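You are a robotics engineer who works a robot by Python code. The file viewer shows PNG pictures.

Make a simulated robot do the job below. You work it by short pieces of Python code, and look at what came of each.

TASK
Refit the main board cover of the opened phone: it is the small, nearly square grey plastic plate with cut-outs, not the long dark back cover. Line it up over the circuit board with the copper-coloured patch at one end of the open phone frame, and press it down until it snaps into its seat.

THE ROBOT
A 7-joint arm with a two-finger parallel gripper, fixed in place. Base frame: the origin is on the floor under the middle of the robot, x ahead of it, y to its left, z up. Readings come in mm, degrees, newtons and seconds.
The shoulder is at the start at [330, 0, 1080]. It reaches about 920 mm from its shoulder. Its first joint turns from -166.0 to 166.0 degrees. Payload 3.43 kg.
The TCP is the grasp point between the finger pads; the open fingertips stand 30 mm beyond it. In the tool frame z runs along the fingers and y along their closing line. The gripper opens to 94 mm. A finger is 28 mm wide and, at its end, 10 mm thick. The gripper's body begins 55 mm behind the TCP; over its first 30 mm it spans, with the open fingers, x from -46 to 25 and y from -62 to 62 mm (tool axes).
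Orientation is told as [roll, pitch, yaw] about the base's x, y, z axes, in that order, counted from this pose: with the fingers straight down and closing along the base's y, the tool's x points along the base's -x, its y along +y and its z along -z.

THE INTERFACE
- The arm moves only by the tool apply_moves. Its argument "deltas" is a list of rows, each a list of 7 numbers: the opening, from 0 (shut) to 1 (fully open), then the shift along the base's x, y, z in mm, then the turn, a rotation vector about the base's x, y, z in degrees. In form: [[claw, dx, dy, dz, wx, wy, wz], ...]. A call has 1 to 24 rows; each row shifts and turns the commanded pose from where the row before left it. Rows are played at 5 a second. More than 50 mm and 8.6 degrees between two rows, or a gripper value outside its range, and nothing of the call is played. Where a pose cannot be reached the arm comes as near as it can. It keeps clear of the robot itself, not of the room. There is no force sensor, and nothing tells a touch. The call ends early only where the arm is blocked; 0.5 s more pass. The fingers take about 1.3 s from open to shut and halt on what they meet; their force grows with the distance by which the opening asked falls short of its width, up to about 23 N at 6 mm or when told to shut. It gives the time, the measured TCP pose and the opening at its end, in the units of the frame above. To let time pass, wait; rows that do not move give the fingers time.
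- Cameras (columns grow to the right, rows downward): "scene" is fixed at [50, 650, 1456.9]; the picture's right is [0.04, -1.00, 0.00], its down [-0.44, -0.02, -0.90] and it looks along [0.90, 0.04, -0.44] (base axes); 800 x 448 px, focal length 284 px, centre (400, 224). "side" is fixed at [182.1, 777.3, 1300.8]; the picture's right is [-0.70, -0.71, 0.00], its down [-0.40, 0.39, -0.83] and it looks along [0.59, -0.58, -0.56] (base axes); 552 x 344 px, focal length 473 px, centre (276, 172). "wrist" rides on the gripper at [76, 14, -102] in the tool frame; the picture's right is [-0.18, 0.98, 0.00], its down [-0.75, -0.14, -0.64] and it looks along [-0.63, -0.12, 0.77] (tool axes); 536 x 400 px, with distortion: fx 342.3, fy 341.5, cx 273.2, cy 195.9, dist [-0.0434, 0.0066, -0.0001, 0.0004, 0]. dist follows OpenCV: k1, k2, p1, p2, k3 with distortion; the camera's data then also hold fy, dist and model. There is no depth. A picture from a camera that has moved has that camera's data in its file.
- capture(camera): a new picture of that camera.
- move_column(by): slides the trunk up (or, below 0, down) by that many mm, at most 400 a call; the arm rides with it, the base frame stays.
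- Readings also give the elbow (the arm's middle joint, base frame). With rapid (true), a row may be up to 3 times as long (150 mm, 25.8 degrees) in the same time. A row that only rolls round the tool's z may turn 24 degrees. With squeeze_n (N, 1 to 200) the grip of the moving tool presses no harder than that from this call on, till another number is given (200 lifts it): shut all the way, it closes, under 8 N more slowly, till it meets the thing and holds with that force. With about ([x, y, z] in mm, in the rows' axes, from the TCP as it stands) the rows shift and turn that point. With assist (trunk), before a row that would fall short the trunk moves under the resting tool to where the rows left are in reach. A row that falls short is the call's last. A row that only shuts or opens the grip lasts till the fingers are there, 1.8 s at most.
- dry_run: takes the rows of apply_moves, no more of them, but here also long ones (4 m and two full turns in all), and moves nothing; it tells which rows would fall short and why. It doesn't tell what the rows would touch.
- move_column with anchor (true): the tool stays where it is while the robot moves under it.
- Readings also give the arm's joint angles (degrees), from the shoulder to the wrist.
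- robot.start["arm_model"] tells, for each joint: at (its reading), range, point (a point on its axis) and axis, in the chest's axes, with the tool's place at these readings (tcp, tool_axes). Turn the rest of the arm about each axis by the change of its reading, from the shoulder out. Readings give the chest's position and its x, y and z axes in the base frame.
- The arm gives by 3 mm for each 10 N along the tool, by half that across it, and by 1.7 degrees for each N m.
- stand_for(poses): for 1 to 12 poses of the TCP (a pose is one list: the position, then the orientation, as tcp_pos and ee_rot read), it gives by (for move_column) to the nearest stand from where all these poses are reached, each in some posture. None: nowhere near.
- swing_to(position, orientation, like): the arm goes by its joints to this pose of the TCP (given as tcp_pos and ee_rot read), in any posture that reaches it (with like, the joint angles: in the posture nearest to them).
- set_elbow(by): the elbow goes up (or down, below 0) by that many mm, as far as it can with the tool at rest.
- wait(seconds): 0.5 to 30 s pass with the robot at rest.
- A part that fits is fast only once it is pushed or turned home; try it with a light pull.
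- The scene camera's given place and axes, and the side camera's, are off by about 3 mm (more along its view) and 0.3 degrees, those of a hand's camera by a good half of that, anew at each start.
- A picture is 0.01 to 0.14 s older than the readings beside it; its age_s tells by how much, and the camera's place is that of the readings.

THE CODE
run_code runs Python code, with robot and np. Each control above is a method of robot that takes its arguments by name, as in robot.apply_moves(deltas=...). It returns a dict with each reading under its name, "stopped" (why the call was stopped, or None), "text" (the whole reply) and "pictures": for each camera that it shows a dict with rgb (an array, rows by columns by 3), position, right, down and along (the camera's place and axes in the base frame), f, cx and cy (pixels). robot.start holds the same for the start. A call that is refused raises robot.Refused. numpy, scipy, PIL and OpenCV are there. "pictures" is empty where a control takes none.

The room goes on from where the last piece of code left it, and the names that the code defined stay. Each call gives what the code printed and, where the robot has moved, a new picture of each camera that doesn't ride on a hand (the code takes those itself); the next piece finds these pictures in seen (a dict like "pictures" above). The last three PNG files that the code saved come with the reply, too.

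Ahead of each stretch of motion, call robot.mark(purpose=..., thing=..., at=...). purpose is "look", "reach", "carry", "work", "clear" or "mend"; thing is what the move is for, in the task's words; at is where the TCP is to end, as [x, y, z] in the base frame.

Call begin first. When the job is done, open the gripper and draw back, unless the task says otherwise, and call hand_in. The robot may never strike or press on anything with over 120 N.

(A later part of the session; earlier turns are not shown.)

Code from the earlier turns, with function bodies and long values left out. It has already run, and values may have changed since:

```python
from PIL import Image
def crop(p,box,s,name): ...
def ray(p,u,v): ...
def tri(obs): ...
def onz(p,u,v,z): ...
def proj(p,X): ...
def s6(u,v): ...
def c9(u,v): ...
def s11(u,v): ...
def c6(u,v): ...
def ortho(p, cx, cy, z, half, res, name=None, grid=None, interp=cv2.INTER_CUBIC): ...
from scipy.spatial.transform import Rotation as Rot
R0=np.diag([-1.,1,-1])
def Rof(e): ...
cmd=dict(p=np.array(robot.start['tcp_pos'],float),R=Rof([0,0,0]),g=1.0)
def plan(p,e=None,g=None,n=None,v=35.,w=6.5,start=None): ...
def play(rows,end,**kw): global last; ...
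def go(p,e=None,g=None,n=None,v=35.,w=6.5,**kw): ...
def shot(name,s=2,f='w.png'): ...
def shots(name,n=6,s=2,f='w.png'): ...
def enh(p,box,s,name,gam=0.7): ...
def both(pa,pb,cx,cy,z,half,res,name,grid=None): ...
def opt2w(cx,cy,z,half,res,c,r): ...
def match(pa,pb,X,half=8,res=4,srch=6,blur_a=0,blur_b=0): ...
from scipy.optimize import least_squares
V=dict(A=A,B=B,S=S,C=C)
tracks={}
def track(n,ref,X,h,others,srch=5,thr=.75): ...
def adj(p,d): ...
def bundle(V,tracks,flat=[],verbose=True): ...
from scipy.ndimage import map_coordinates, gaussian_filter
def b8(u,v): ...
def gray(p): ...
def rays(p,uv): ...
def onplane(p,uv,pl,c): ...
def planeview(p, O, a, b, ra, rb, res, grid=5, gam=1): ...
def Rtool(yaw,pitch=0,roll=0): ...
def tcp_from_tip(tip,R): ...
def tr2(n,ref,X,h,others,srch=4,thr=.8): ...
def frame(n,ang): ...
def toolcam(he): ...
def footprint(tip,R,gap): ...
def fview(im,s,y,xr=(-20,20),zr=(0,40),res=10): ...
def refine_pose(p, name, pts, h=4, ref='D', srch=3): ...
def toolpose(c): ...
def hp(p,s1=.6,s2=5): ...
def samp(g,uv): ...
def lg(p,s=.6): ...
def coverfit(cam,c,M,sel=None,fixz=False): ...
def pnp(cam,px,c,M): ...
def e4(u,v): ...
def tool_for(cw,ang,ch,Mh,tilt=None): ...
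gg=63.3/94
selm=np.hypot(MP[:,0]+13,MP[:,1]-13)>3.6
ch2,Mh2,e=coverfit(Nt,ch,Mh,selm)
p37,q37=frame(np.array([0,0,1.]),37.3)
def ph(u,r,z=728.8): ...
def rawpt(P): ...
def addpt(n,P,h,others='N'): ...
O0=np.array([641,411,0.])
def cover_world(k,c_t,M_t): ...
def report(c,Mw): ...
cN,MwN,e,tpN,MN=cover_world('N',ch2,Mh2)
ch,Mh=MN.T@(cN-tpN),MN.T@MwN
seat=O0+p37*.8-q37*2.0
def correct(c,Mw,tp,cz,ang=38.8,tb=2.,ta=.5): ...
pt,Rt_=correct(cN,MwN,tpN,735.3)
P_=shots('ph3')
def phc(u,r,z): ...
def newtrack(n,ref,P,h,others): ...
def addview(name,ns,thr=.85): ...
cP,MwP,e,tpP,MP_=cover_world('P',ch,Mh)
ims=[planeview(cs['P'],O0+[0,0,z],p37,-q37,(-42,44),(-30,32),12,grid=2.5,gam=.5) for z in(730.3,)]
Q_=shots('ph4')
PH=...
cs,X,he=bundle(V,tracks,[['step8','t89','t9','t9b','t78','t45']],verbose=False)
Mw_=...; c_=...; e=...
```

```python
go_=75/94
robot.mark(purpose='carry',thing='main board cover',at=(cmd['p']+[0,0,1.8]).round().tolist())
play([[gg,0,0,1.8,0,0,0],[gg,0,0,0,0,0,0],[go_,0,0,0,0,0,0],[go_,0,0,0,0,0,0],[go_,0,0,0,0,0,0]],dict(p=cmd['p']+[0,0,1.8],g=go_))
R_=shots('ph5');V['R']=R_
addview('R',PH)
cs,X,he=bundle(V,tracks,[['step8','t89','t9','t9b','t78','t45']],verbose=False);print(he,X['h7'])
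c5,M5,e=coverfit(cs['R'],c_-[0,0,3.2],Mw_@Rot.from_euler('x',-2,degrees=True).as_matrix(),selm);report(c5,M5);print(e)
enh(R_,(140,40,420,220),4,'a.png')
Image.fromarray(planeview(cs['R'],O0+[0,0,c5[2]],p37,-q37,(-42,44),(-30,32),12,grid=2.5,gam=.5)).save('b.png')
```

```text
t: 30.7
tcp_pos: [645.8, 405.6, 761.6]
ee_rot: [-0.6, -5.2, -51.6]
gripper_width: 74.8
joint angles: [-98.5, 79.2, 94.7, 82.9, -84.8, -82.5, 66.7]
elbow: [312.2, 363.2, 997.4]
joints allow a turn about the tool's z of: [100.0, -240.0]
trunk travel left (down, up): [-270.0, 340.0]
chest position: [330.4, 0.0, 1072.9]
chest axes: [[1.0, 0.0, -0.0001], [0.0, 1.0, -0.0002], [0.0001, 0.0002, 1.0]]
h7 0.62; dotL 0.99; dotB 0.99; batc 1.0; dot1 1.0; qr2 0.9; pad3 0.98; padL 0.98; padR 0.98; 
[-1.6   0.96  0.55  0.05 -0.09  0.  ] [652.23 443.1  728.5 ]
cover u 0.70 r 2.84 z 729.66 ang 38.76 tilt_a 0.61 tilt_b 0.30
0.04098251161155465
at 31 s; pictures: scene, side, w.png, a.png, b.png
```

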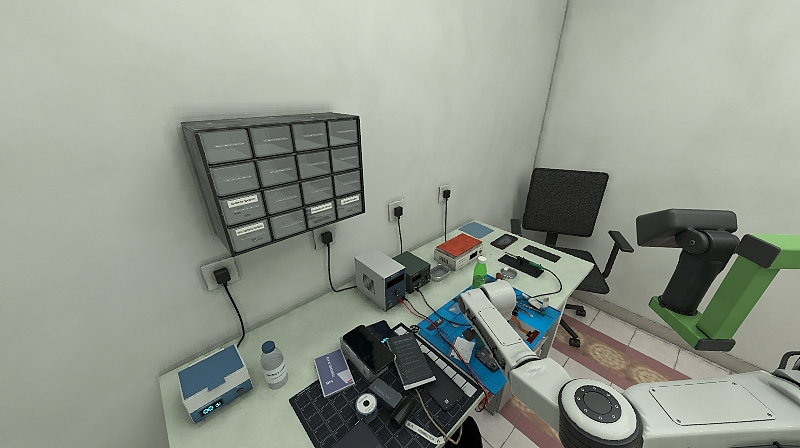

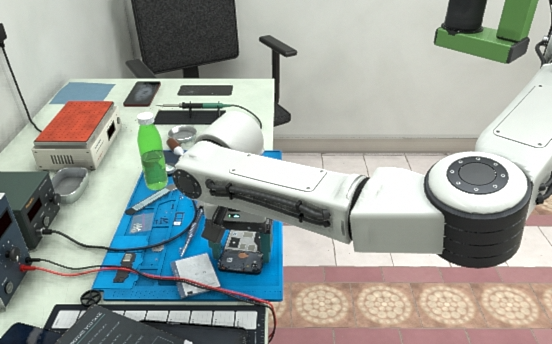

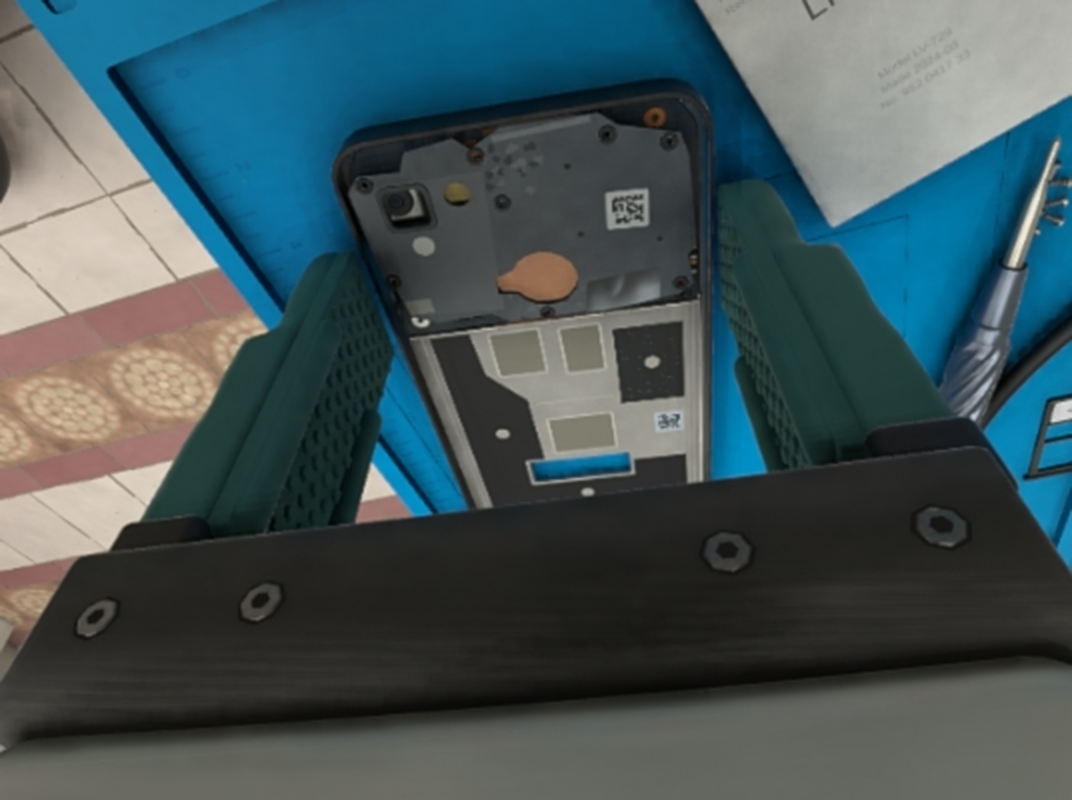

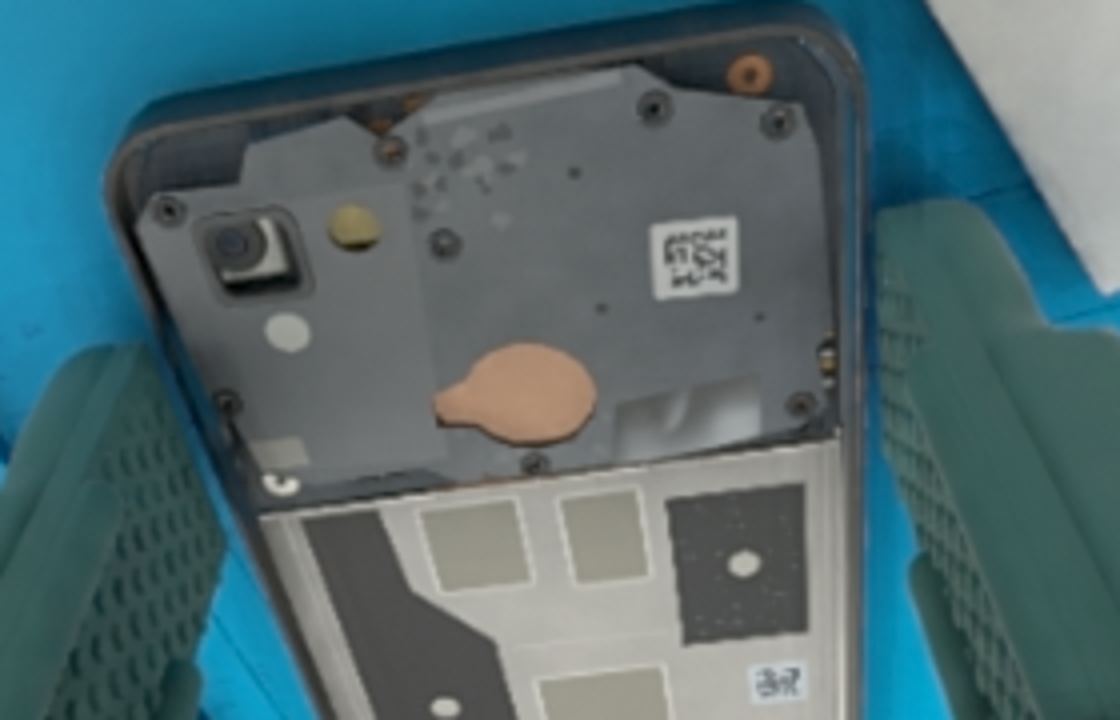

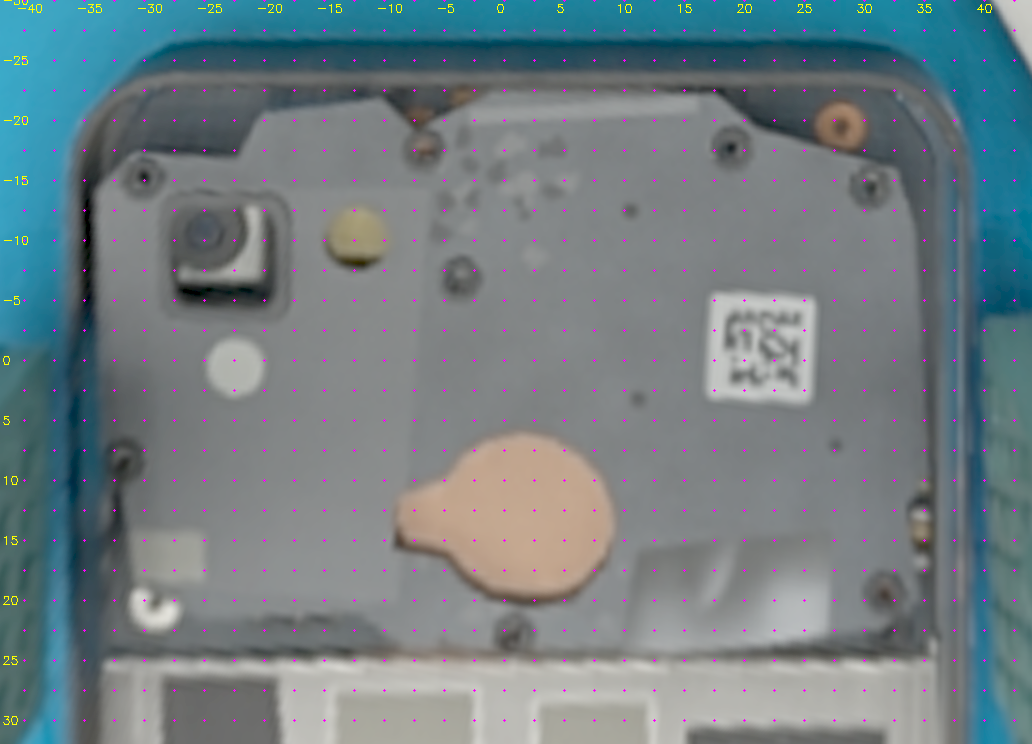

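```python
Rv=Rtool(-51.4)
tpR,MR=toolpose(cs['R']);offP=np.array([1.25,.9,-.6]);print(tpR-cmd['p'])
tgt=phc(.7,2.3,766.)-offP
gp=26/94
robot.mark(purpose='work',thing='main board cover',at=phc(.7,2.3,759).round().tolist())
r1,e1=plan(cmd['p']+[0,0,4],n=2)
r2,e2=plan(tgt,Rv,g=gp,n=5,start=e1)
r3,e3=plan(tgt-[0,0,4],n=3,start=e2)
play(r1+r2+r3,e3)
T_=shots('ph6');V['T']=T_
enh(T_,(140,40,420,220),4,'a.png')
```

```text
[ 2.4   0.6  -1.39]
t: 32.9
tcp_pos: [642.0, 409.3, 761.7]
ee_rot: [-0.1, 0.0, -51.3]
gripper_width: 26.3
joint angles: [-97.7, 80.9, 95.9, 84.4, -81.5, -83.4, 63.8]
elbow: [317.5, 369.4, 1008.4]
joints allow a turn about the tool's z of: [100.0, -240.0]
trunk travel left (down, up): [-270.0, 340.0]
chest position: [330.4, 0.0, 1072.9]
chest axes: [[1.0, 0.0, -0.0001], [0.0, 1.0, -0.0002], [0.0001, 0.0002, 1.0]]
at 33 s; pictures: scene, side, w.png, a.png
```

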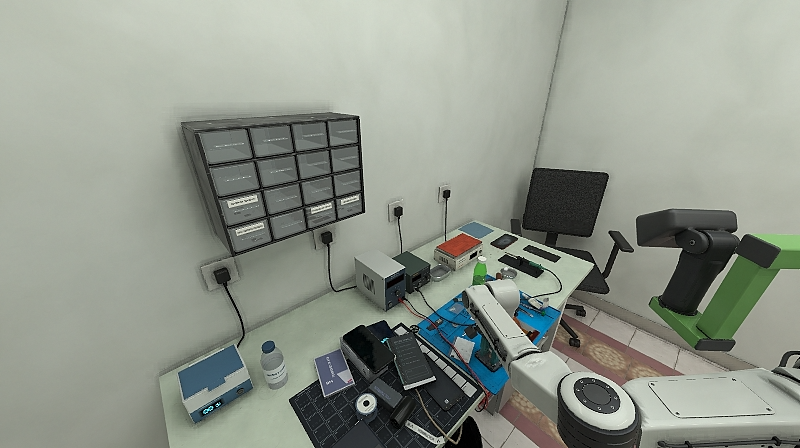

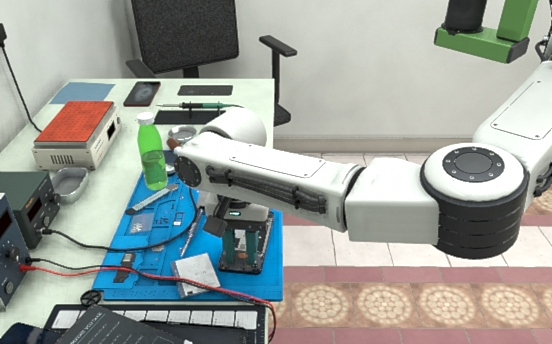

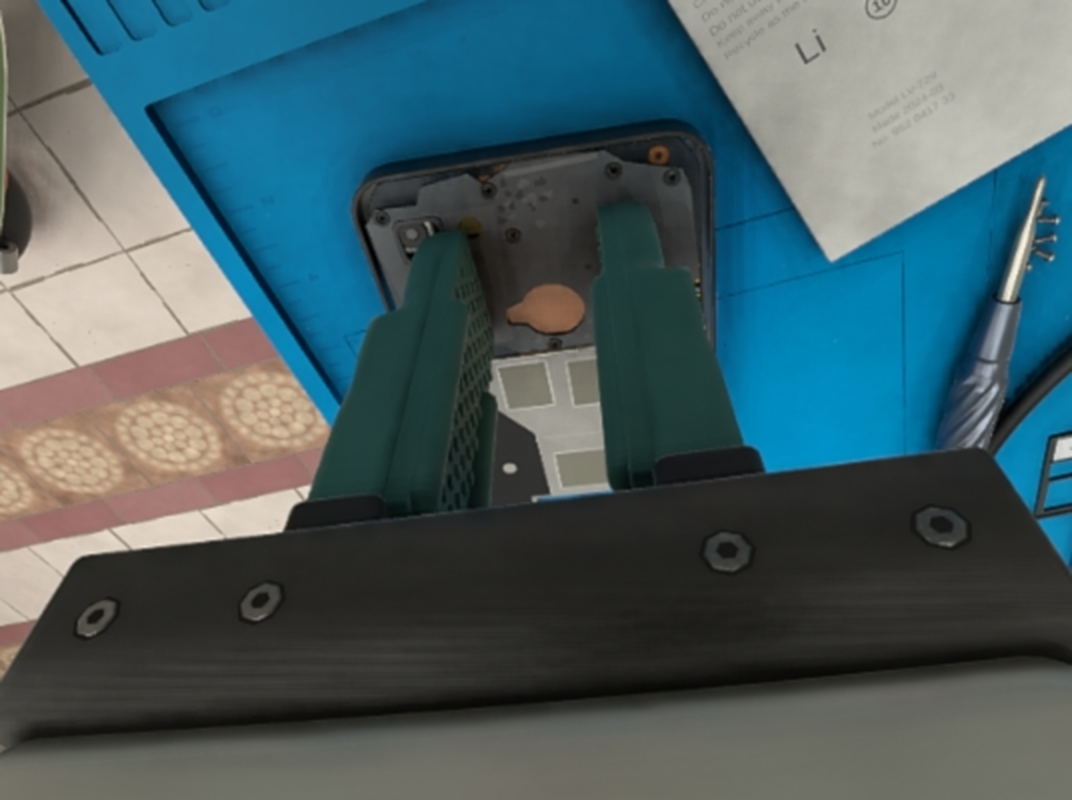

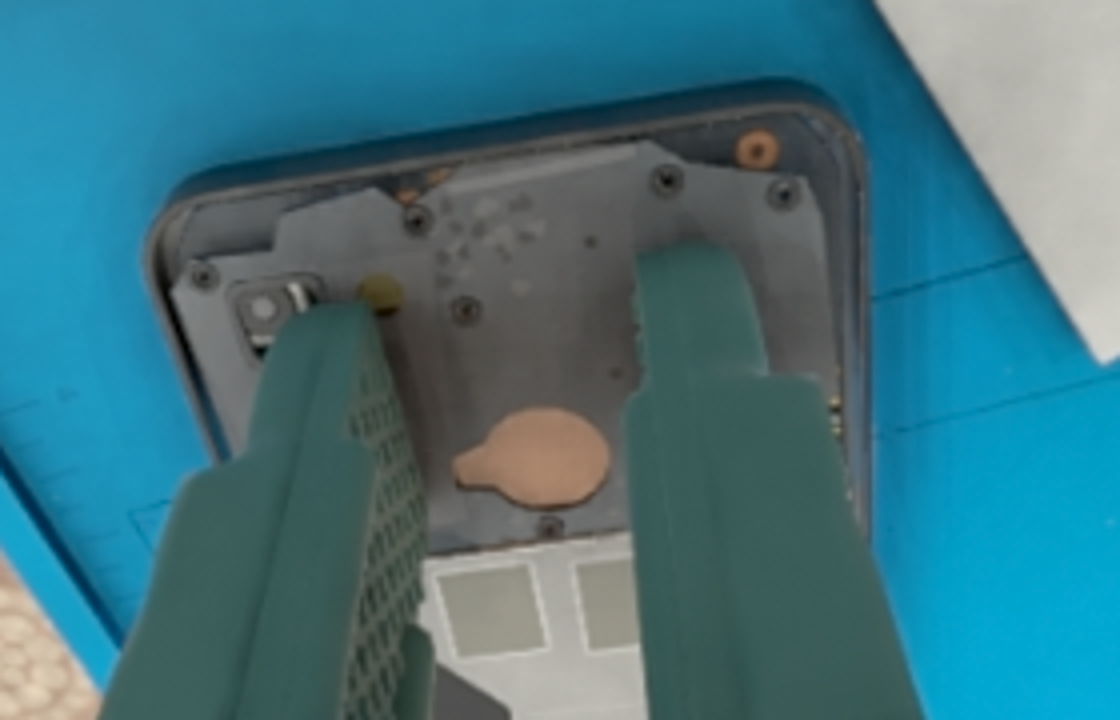

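```python
zT=cmd['p'][2];gp=13/94
rows=[[gp,0,0,0,0,0,0]]+[[gp,0,0,-d,0,0,0] for d in(.5,1.5,1.5,1.5,1.5,1.2,.8)]+[[gp,0,0,0,0,0,0]]*2
play(rows,dict(p=cmd['p']-[0,0,8.5],g=gp))
U_=shots('ph7');V['U']=U_
enh(U_,(140,40,420,220),4,'a.png')
def localise(k,ref,ns,thr=.85):
    for n,h in ns.items():
        r0=ref if ref in tracks[n] else list(tracks[n])[0]
        ua,ub,sc=match(V[r0],V[k],onz(V[r0],*tracks[n][r0],X[n][2]),h,res=6,srch=3)
        if sc>thr:tracks[n][k]=ub
        print(n,round(sc,2),end='; ')
    print()
# mat and battery marks
def pixtrack(n,ref,u,v,z,h,others):
    tracks.pop(n,None);tr2(n,ref,onz(V[ref],u/2-.5,v/2-.5,z),h,others,srch=3,thr=.85)
pixtrack('matc','T',148,108,725,5,'NPQRU');pixtrack('battxt','T',905,108,729.5,7,'NPQRU');pixtrack('sdtip','T',1042,205,726,6,'NPQRU');pixtrack('phTL','T',368,185,730,4,'RU');pixtrack('phTR','T',690,135,730,4,'RU');print()
localise('T','R',dict(h7=2.2,dotL=3,batc=4,padL=5))
localise('U','T',dict(h7=2.2,dotL=3,batc=4,padL=5))
cs,X,he=bundle(V,tracks,[['step8','t89','t9','t9b','t78','t45']],verbose=False);print(he,X['h7'],X['phTL'],X['phTR'])
for k in'RTU':
    tp,M=toolpose(cs[k]);print(k,tp,Rot.from_matrix(M@R0).as_euler('xyz',degrees=True))
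print(cmd['p'])
ims=[planeview(cs[k],O0+[0,0,730.3],p37,-q37,(-42,44),(-30,10),12,grid=2.5,gam=.5) for k in'RTU']
Image.fromarray(np.vstack(ims)).save('b.png')
```

```text
t: 35.7
tcp_pos: [642.5, 409.1, 759.4]
ee_rot: [-0.1, 0.0, -51.3]
gripper_width: 12.9
joint angles: [-97.5, 80.8, 96.6, 84.0, -81.6, -82.6, 63.8]
elbow: [321.1, 366.3, 1010.6]
joints allow a turn about the tool's z of: [100.0, -240.0]
trunk travel left (down, up): [-270.0, 340.0]
chest position: [330.3, -0.2, 1074.3]
chest axes: [[1.0, 0.0, 0.0002], [0.0, 1.0, 0.0001], [-0.0002, -0.0001, 1.0]]
matc  N 1.00 P 0.99 Q 1.00 R 1.00 U 1.00; battxt  N 0.19 P 0.85 Q 0.85 R 0.84 U 0.95; sdtip  N 0.88 P 0.73 Q 0.76 R 0.75 U 0.88; phTL  R 0.92 U 0.99; phTR  R 0.94 U 0.99; 
h7 0.62; dotL 0.99; batc 0.99; padL 0.98; 
h7 0.76; dotL 0.36; batc 1.0; padL 0.3; 
[-1.65  1.01  0.36  0.09 -0.1  -0.  ] [652.21 443.03 728.96] [602.33 409.45 727.67] [655.08 449.53 728.1 ]
R [647.14 406.   761.62] [ -0.5   -5.21 -51.44]
T [643.08 410.15 761.7 ] [ -0.09  -0.08 -51.42]
U [643.56 409.78 759.57] [ -0.13  -0.11 -51.43]
[641.7  408.69 754.1 ]
at 36 s; pictures: scene, side, w.png, a.png, b.png
```

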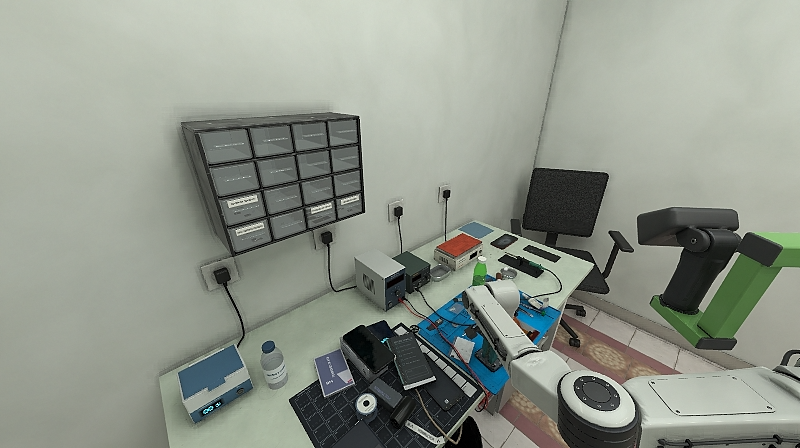

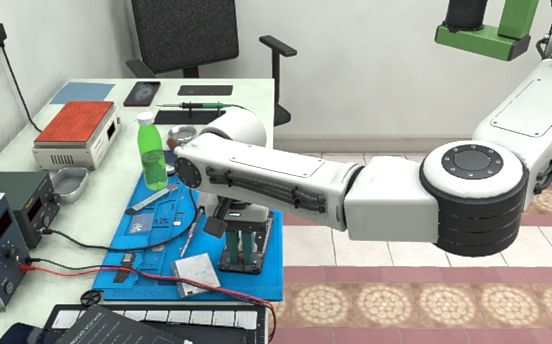

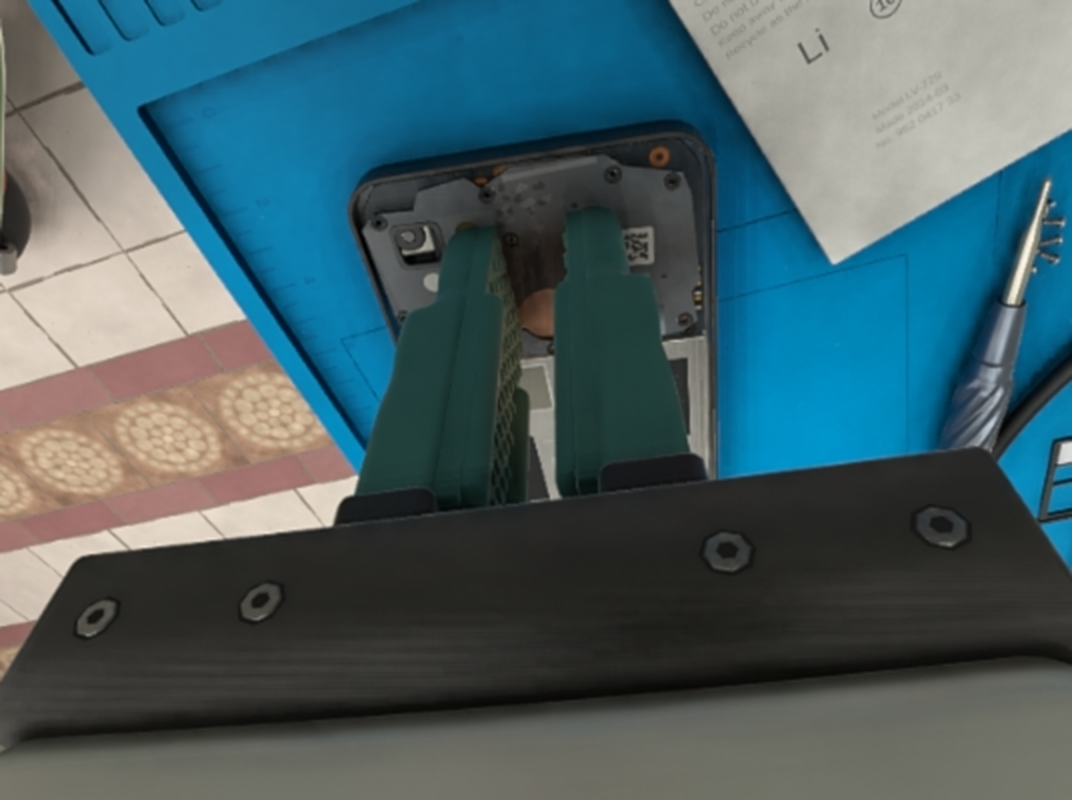

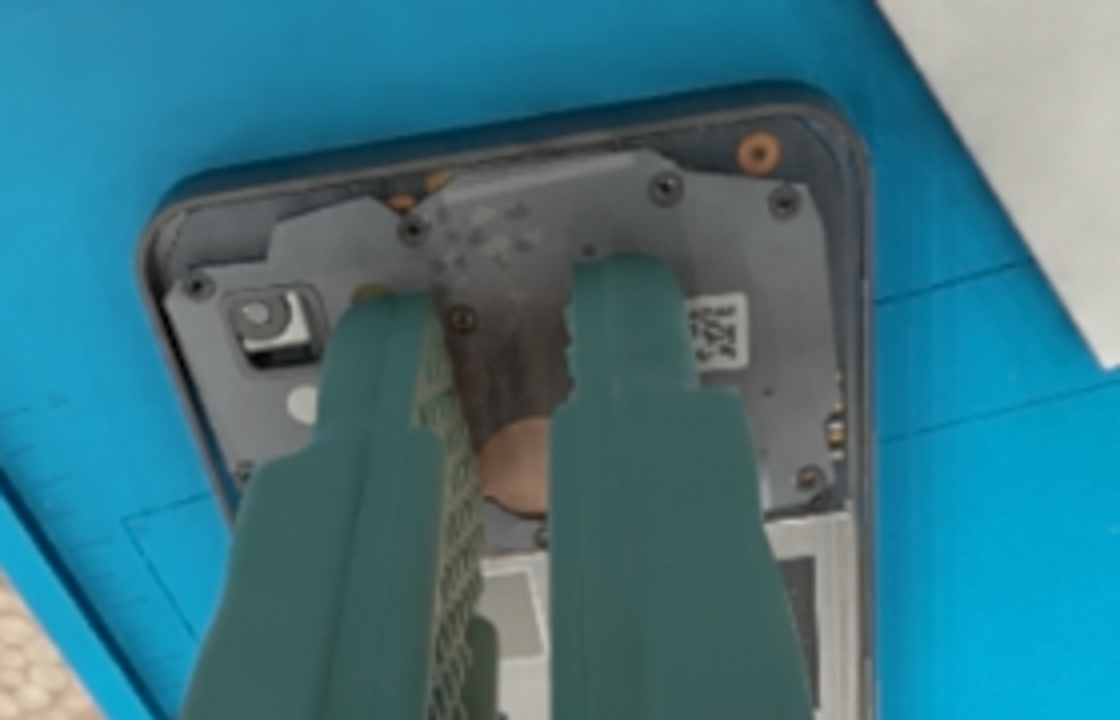

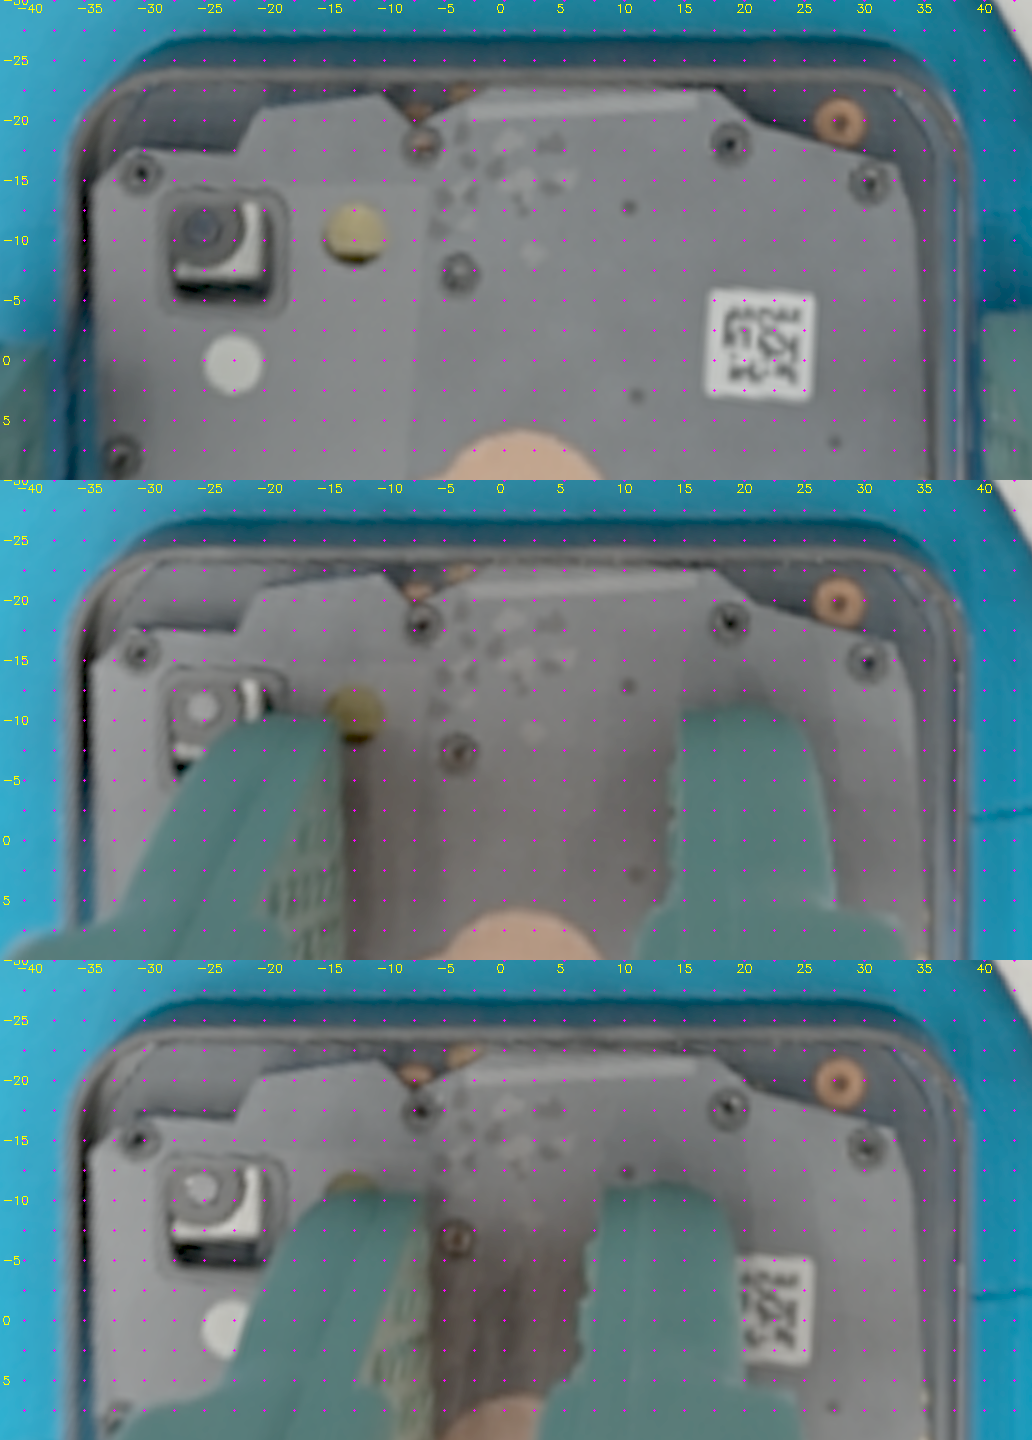

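```python
def shift(k0,k1,u,r,z=730.3,h=2.2):
    g0=lg(V[k0],.5);g1=lg(V[k1],.5)
    a,b=np.meshgrid(np.arange(-h,h+.01,.15),np.arange(-h,h+.01,.15));a=a.ravel();b=b.ravel()
    P=phc(u,r,z)+a[:,None]*p37-b[:,None]*q37
    t=map_coordinates(g0,proj(cs[k0],P)[:,::-1].T,order=3);Qb=np.linalg.qr(np.c_[np.ones(len(a)),a,b,t])[0]
    def f(x):
        v=map_coordinates(g1,proj(cs[k1],P+x[0]*p37-x[1]*q37)[:,::-1].T,order=3);return (v-Qb@(Qb.T@v))/v.std()
    s=min((least_squares(f,[0,y],jac='3-point') for y in(-.5,0,.5)),key=lambda s:s.cost);return s.x.round(2),round(float(np.std(s.fun)),2)
cov=dict(s2=(-30,-15.5),s3=(-6.6,-17),s6=(19,-18),s7=(30.5,-14.5),s4=(-3.6,-7),s8=(31.7,19.3),flash=(-23.5,0),qr=(23.5,-1.5))
pho=dict(h7=(28.2,-20.5),TL=(-33.5,-21.5),TR=(36,-21.5),gold=(35.5,14),wall=(33.5,27),padL=(-3,41))
for k0,k1 in(('R','T'),('T','U'),('R','U')):
    print(k0,k1);print(' cover',{n:shift(k0,k1,*q) for n,q in cov.items()});print(' phone',{n:shift(k0,k1,*q,h=1.8 if n=='h7' else 2.5) for n,q in pho.items()})
```

```text
R T
 cover {'s2': (array([-0.13,  0.05]), 0.42), 's3': (array([-0.11, -0.33]), 0.39), 's6': (array([ 0.12, -0.1 ]), 0.39), 's7': (array([-0.1 , -0.14]), 0.23), 's4': (array([ 0.51, -0.91]), 0.47), 's8': (array([1.52, 0.66]), 0.33), 'flash': (array([-2.09, -0.28]), 0.21), 'qr': (array([-0.2 ,  1.03]), 0.31)}
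 phone {'h7': (array([-0.1 ,  0.03]), 0.15), 'TL': (array([-0.05, -0.07]), 0.36), 'TR': (array([0.12, 0.11]), 0.68), 'gold': (array([-0.11, -0.07]), 0.66), 'wall': (array([0.89, 4.46]), 0.43), 'padL': (array([-0.04,  0.13]), 0.12)}
T U
 cover {'s2': (array([-0.19,  0.47]), 0.27), 's3': (array([-0.08,  0.36]), 0.34), 's6': (array([-0.21,  0.5 ]), 0.4), 's7': (array([-0.04,  0.41]), 0.35), 's4': (array([ 0.26, -0.7 ]), 0.36), 's8': (array([-3.06,  0.84]), 0.51), 'flash': (array([ 1.51, -1.37]), 0.36), 'qr': (array([-0.07, -0.64]), 0.6)}
 phone {'h7': (array([ 0.09, -0.02]), 0.17), 'TL': (array([-0.05,  0.07]), 0.18), 'TR': (array([ 0.09, -0.01]), 0.46), 'gold': (array([-0.21, -0.04]), 0.67), 'wall': (array([ 0.12, -2.2 ]), 0.44), 'padL': (array([0.07, 0.35]), 0.46)}
R U
 cover {'s2': (array([-0.28,  0.54]), 0.4), 's3': (array([-0.52,  0.13]), 0.54), 's6': (array([-0.16,  0.39]), 0.42), 's7': (array([-0.14,  0.27]), 0.35), 's4': (array([ 0.3 , -0.87]), 0.37), 's8': (array([-0.34,  0.35]), 0.39), 'flash': (array([-0.86,  0.36]), 0.52), 'qr': (array([-0.15,  0.38]), 0.18)}
 phone {'h7': (array([-0.01,  0.02]), 0.2), 'TL': (array([-0.15,  0.11]), 0.37), 'TR': (array([0.25, 0.09]), 0.69), 'gold': (array([-0.11, -0.02]), 0.47), 'wall': (array([-0.56, -0.1 ]), 0.28), 'padL': (array([0.02, 0.52]), 0.46)}
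at 36 s; pictures: none, as the robot has not moved
```

```python
d=q37*.6+[0,0,-6.]
go(cmd['p']+d,n=5)
Y_=shots('ph8');V['Y']=Y_
localise('Y','U',dict(h7=2.2,batc=4,matc=5,battxt=7,sdtip=6,phTL=4,phTR=4))
cs,X,he=bundle(V,tracks,[['step8','t89','t9','t9b','t78','t45']],verbose=False)
for k in'TUY':
    tp,M=toolpose(cs[k]);print(k,tp,Rot.from_matrix(M@R0).as_euler('xyz',degrees=True))
print(cmd['p'])
for k0,k1 in(('U','Y'),):
    print(k0,k1);print(' cover',{n:shift(k0,k1,*q) for n,q in cov.items()});print(' phone',{n:shift(k0,k1,*q,h=1.8 if n=='h7' else 2.5) for n,q in pho.items()})
ims=[planeview(cs[k],O0+[0,0,730.3],p37,-q37,(-42,44),(-30,30),12,grid=2.5,gam=.5) for k in'UY']
Image.fromarray(np.vstack(ims)).save('b.png')
```

```text
t: 36.9
tcp_pos: [642.5, 409.2, 759.2]
ee_rot: [0.0, -0.1, -51.3]
gripper_width: 12.9
joint angles: [-97.5, 80.7, 96.5, 84.0, -81.5, -82.5, 63.9]
elbow: [318.4, 368.0, 1011.4]
joints allow a turn about the tool's z of: [100.0, -240.0]
trunk travel left (down, up): [-270.0, 340.0]
chest position: [330.1, -0.5, 1074.5]
chest axes: [[1.0, -0.0001, 0.0005], [0.0001, 1.0, 0.0002], [-0.0005, -0.0002, 1.0]]
h7 0.62; batc 1.0; matc 1.0; battxt 0.98; sdtip 0.99; phTL 0.99; phTR 0.99; 
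T [642.97 410.14 761.6 ] [ -0.09  -0.08 -51.42]
U [643.44 409.76 759.46] [ -0.12  -0.11 -51.43]
Y [643.28 409.77 759.24] [  0.13  -0.33 -51.42]
[641.34 409.17 748.1 ]
U Y
 cover {'s2': (array([ 0.03, -0.06]), 0.27), 's3': (array([-0.03, -0.03]), 0.24), 's6': (array([ 0.03, -0.04]), 0.27), 's7': (array([-0.04, -0.01]), 0.18), 's4': (array([-0.01, -0.15]), 0.26), 's8': (array([-0.01,  0.04]), 0.17), 'flash': (array([ 0.05, -0.08]), 0.02), 'qr': (array([-0.01, -0.05]), 0.05)}
 phone {'h7': (array([-0.06, -0.02]), 0.13), 'TL': (array([ 0.06, -0.11]), 0.09), 'TR': (array([-0.01,  0.03]), 0.33), 'gold': (array([-0.01,  0.05]), 0.11), 'wall': (array([0.05, 0.01]), 0.25), 'padL': (array([-0.02,  0.04]), 0.02)}
at 37 s; pictures: scene, side, w.png, b.png
```

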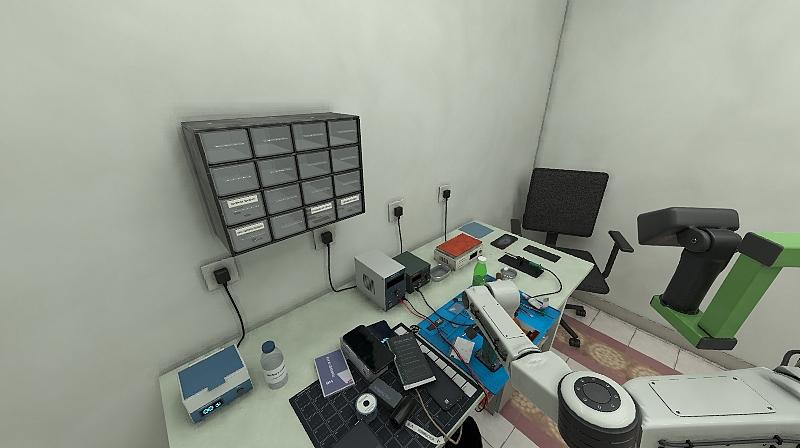

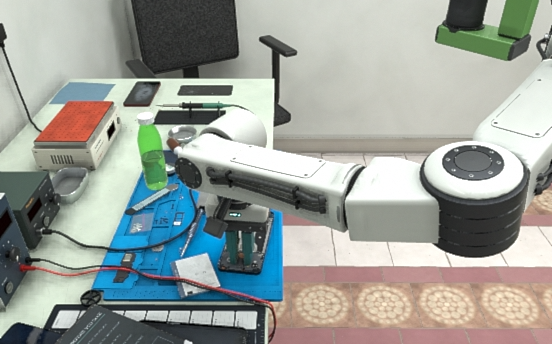

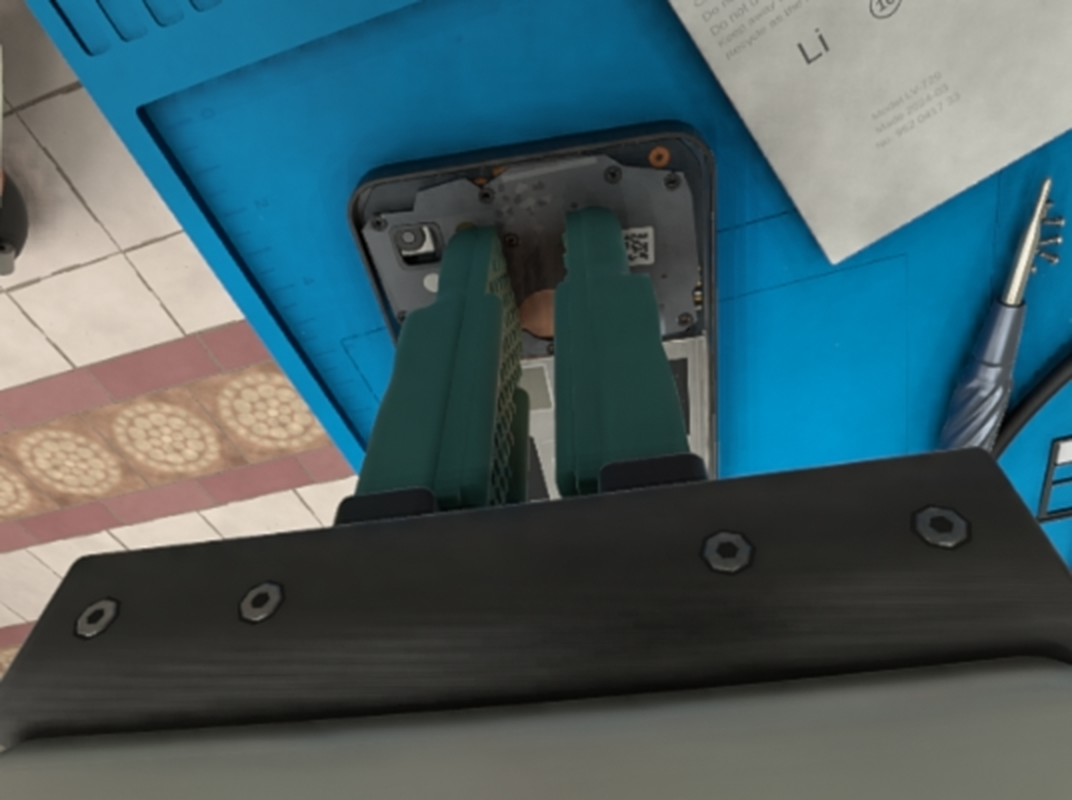

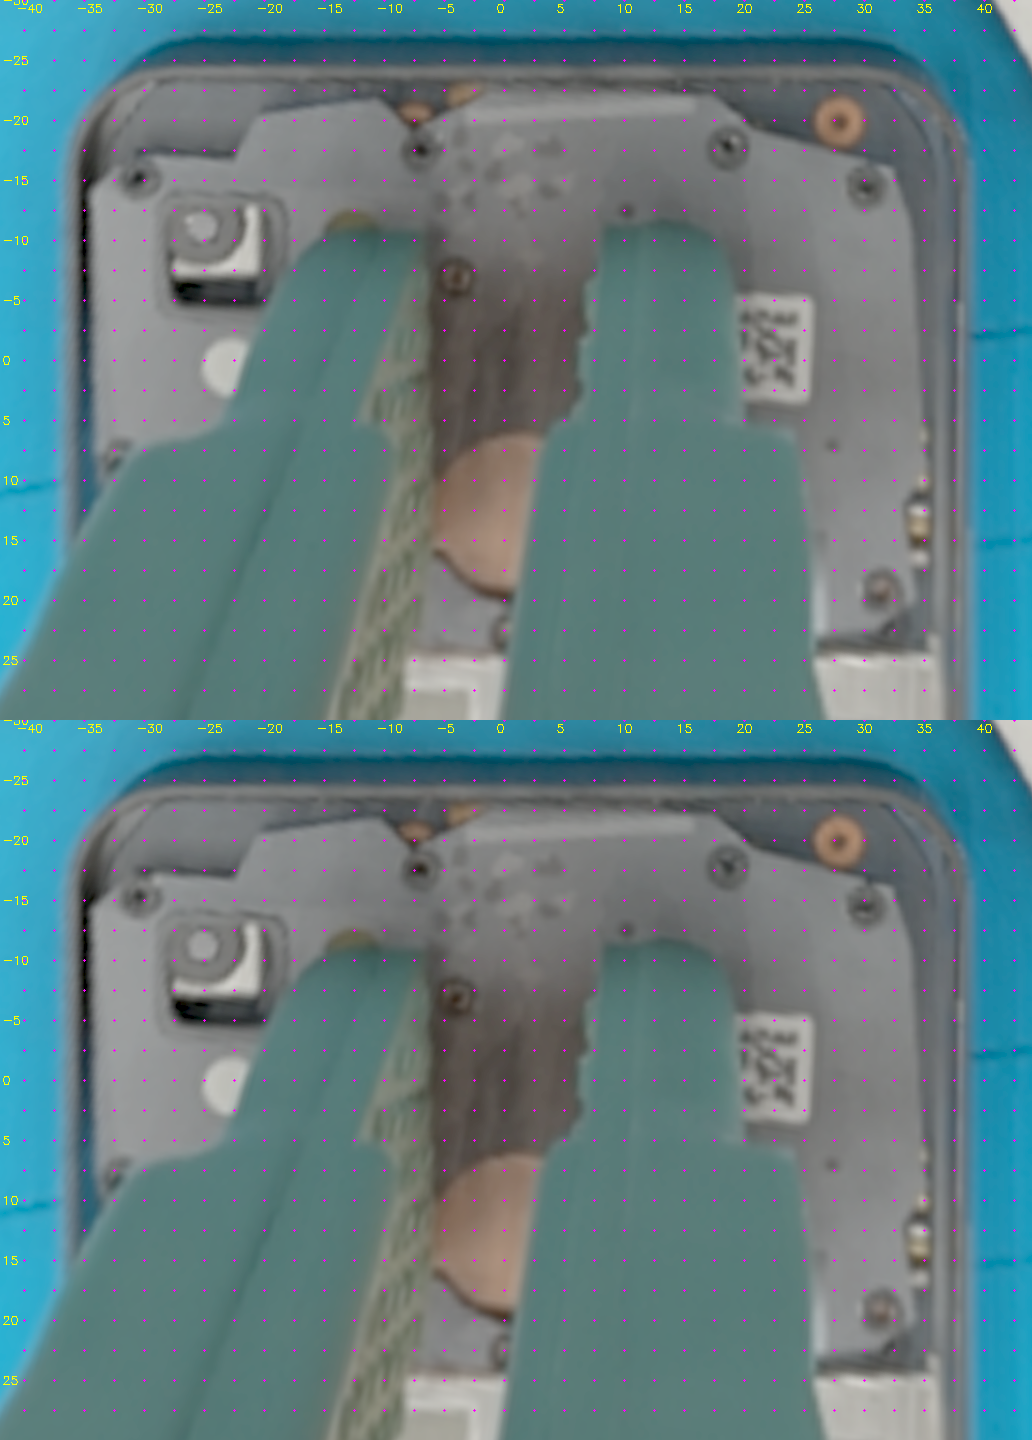

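```python
robot.mark(purpose='work',thing='main board cover',at=(cmd['p']+[0,0,11]+p37*2).round().tolist())
r1,e1=plan(cmd['p']+[0,0,11],n=4)
r2,e2=plan(e1['p']+p37*2.2,n=4,start=e1)
play(r1+r2,e2)
Z_=shots('ph9');V['Z']=Z_
localise('Z','U',dict(h7=2.2,batc=4,matc=5,battxt=7,sdtip=6,phTL=4,phTR=4))
cs,X,he=bundle(V,tracks,[['step8','t89','t9','t9b','t78','t45']],verbose=False)
for k in'TUYZ':
    tp,M=toolpose(cs[k]);print(k,tp,(tp+29*M[:,2]-O0)@p37,-(tp+29*M[:,2]-O0)@q37,Rot.from_matrix(M@R0).as_euler('xyz',degrees=True))
print(cmd['p'])
for k0,k1 in(('Y','Z'),):
    print(k0,k1);print(' cover',{n:shift(k0,k1,*q) for n,q in cov.items()});print(' phone',{n:shift(k0,k1,*q,h=1.8 if n=='h7' else 2.5) for n,q in pho.items()})
ims=[planeview(cs[k],O0+[0,0,730.3],p37,-q37,(-42,44),(-30,30),12,grid=2.5,gam=.5) for k in'YZ']
Image.fromarray(np.vstack(ims)).save('b.png')
```

```text
t: 39.0
tcp_pos: [643.1, 409.9, 759.5]
ee_rot: [-0.2, 0.0, -51.3]
gripper_width: 12.7
joint angles: [-97.3, 80.6, 96.3, 83.7, -81.5, -83.0, 63.9]
elbow: [322.2, 368.9, 1010.0]
joints allow a turn about the tool's z of: [100.0, -240.0]
trunk travel left (down, up): [-270.0, 340.0]
chest position: [330.5, -0.1, 1074.2]
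chest axes: [[1.0, 0.0001, 0.0], [-0.0001, 1.0, -0.0001], [0.0, 0.0001, 1.0]]
h7 0.66; batc 1.0; matc 1.0; battxt 0.94; sdtip 0.89; phTL 0.99; phTR 0.96; 
T [642.84 410.2  761.6 ] 0.9419060634918629 1.7948322808239092 [ -0.08  -0.09 -51.42]
U [643.31 409.83 759.45] 1.074580236918679 2.3900117590305032 [ -0.11  -0.11 -51.43]
Y [643.16 409.83 759.24] 1.0776321402545979 2.3969800033643676 [  0.13  -0.33 -51.42]
Z [644.45 410.07 759.9 ] 2.131432483650388 2.911549087752616 [ -0.1   -0.15 -51.42]
[643.09 410.51 759.1 ]
Y Z
 cover {'s2': (array([-0.34,  1.12]), 0.27), 's3': (array([-0.19,  1.05]), 0.16), 's6': (array([-0.09,  1.2 ]), 0.33), 's7': (array([-0.03,  1.33]), 0.4), 's4': (array([ 3.64, -0.4 ]), 0.24), 's8': (array([-0.2 ,  1.21]), 0.34), 'flash': (array([ 0.69, -1.02]), 0.26), 'qr': (array([-0.21,  1.15]), 0.18)}
 phone {'h7': (array([0.13, 0.05]), 0.18), 'TL': (array([-0.  ,  0.08]), 0.2), 'TR': (array([-0.89, -0.99]), 0.6), 'gold': (array([0.06, 0.01]), 0.49), 'wall': (array([ 0.22, -0.12]), 0.37), 'padL': (array([0.48, 0.01]), 0.12)}
at 39 s; pictures: scene, side, w.png, b.png
```

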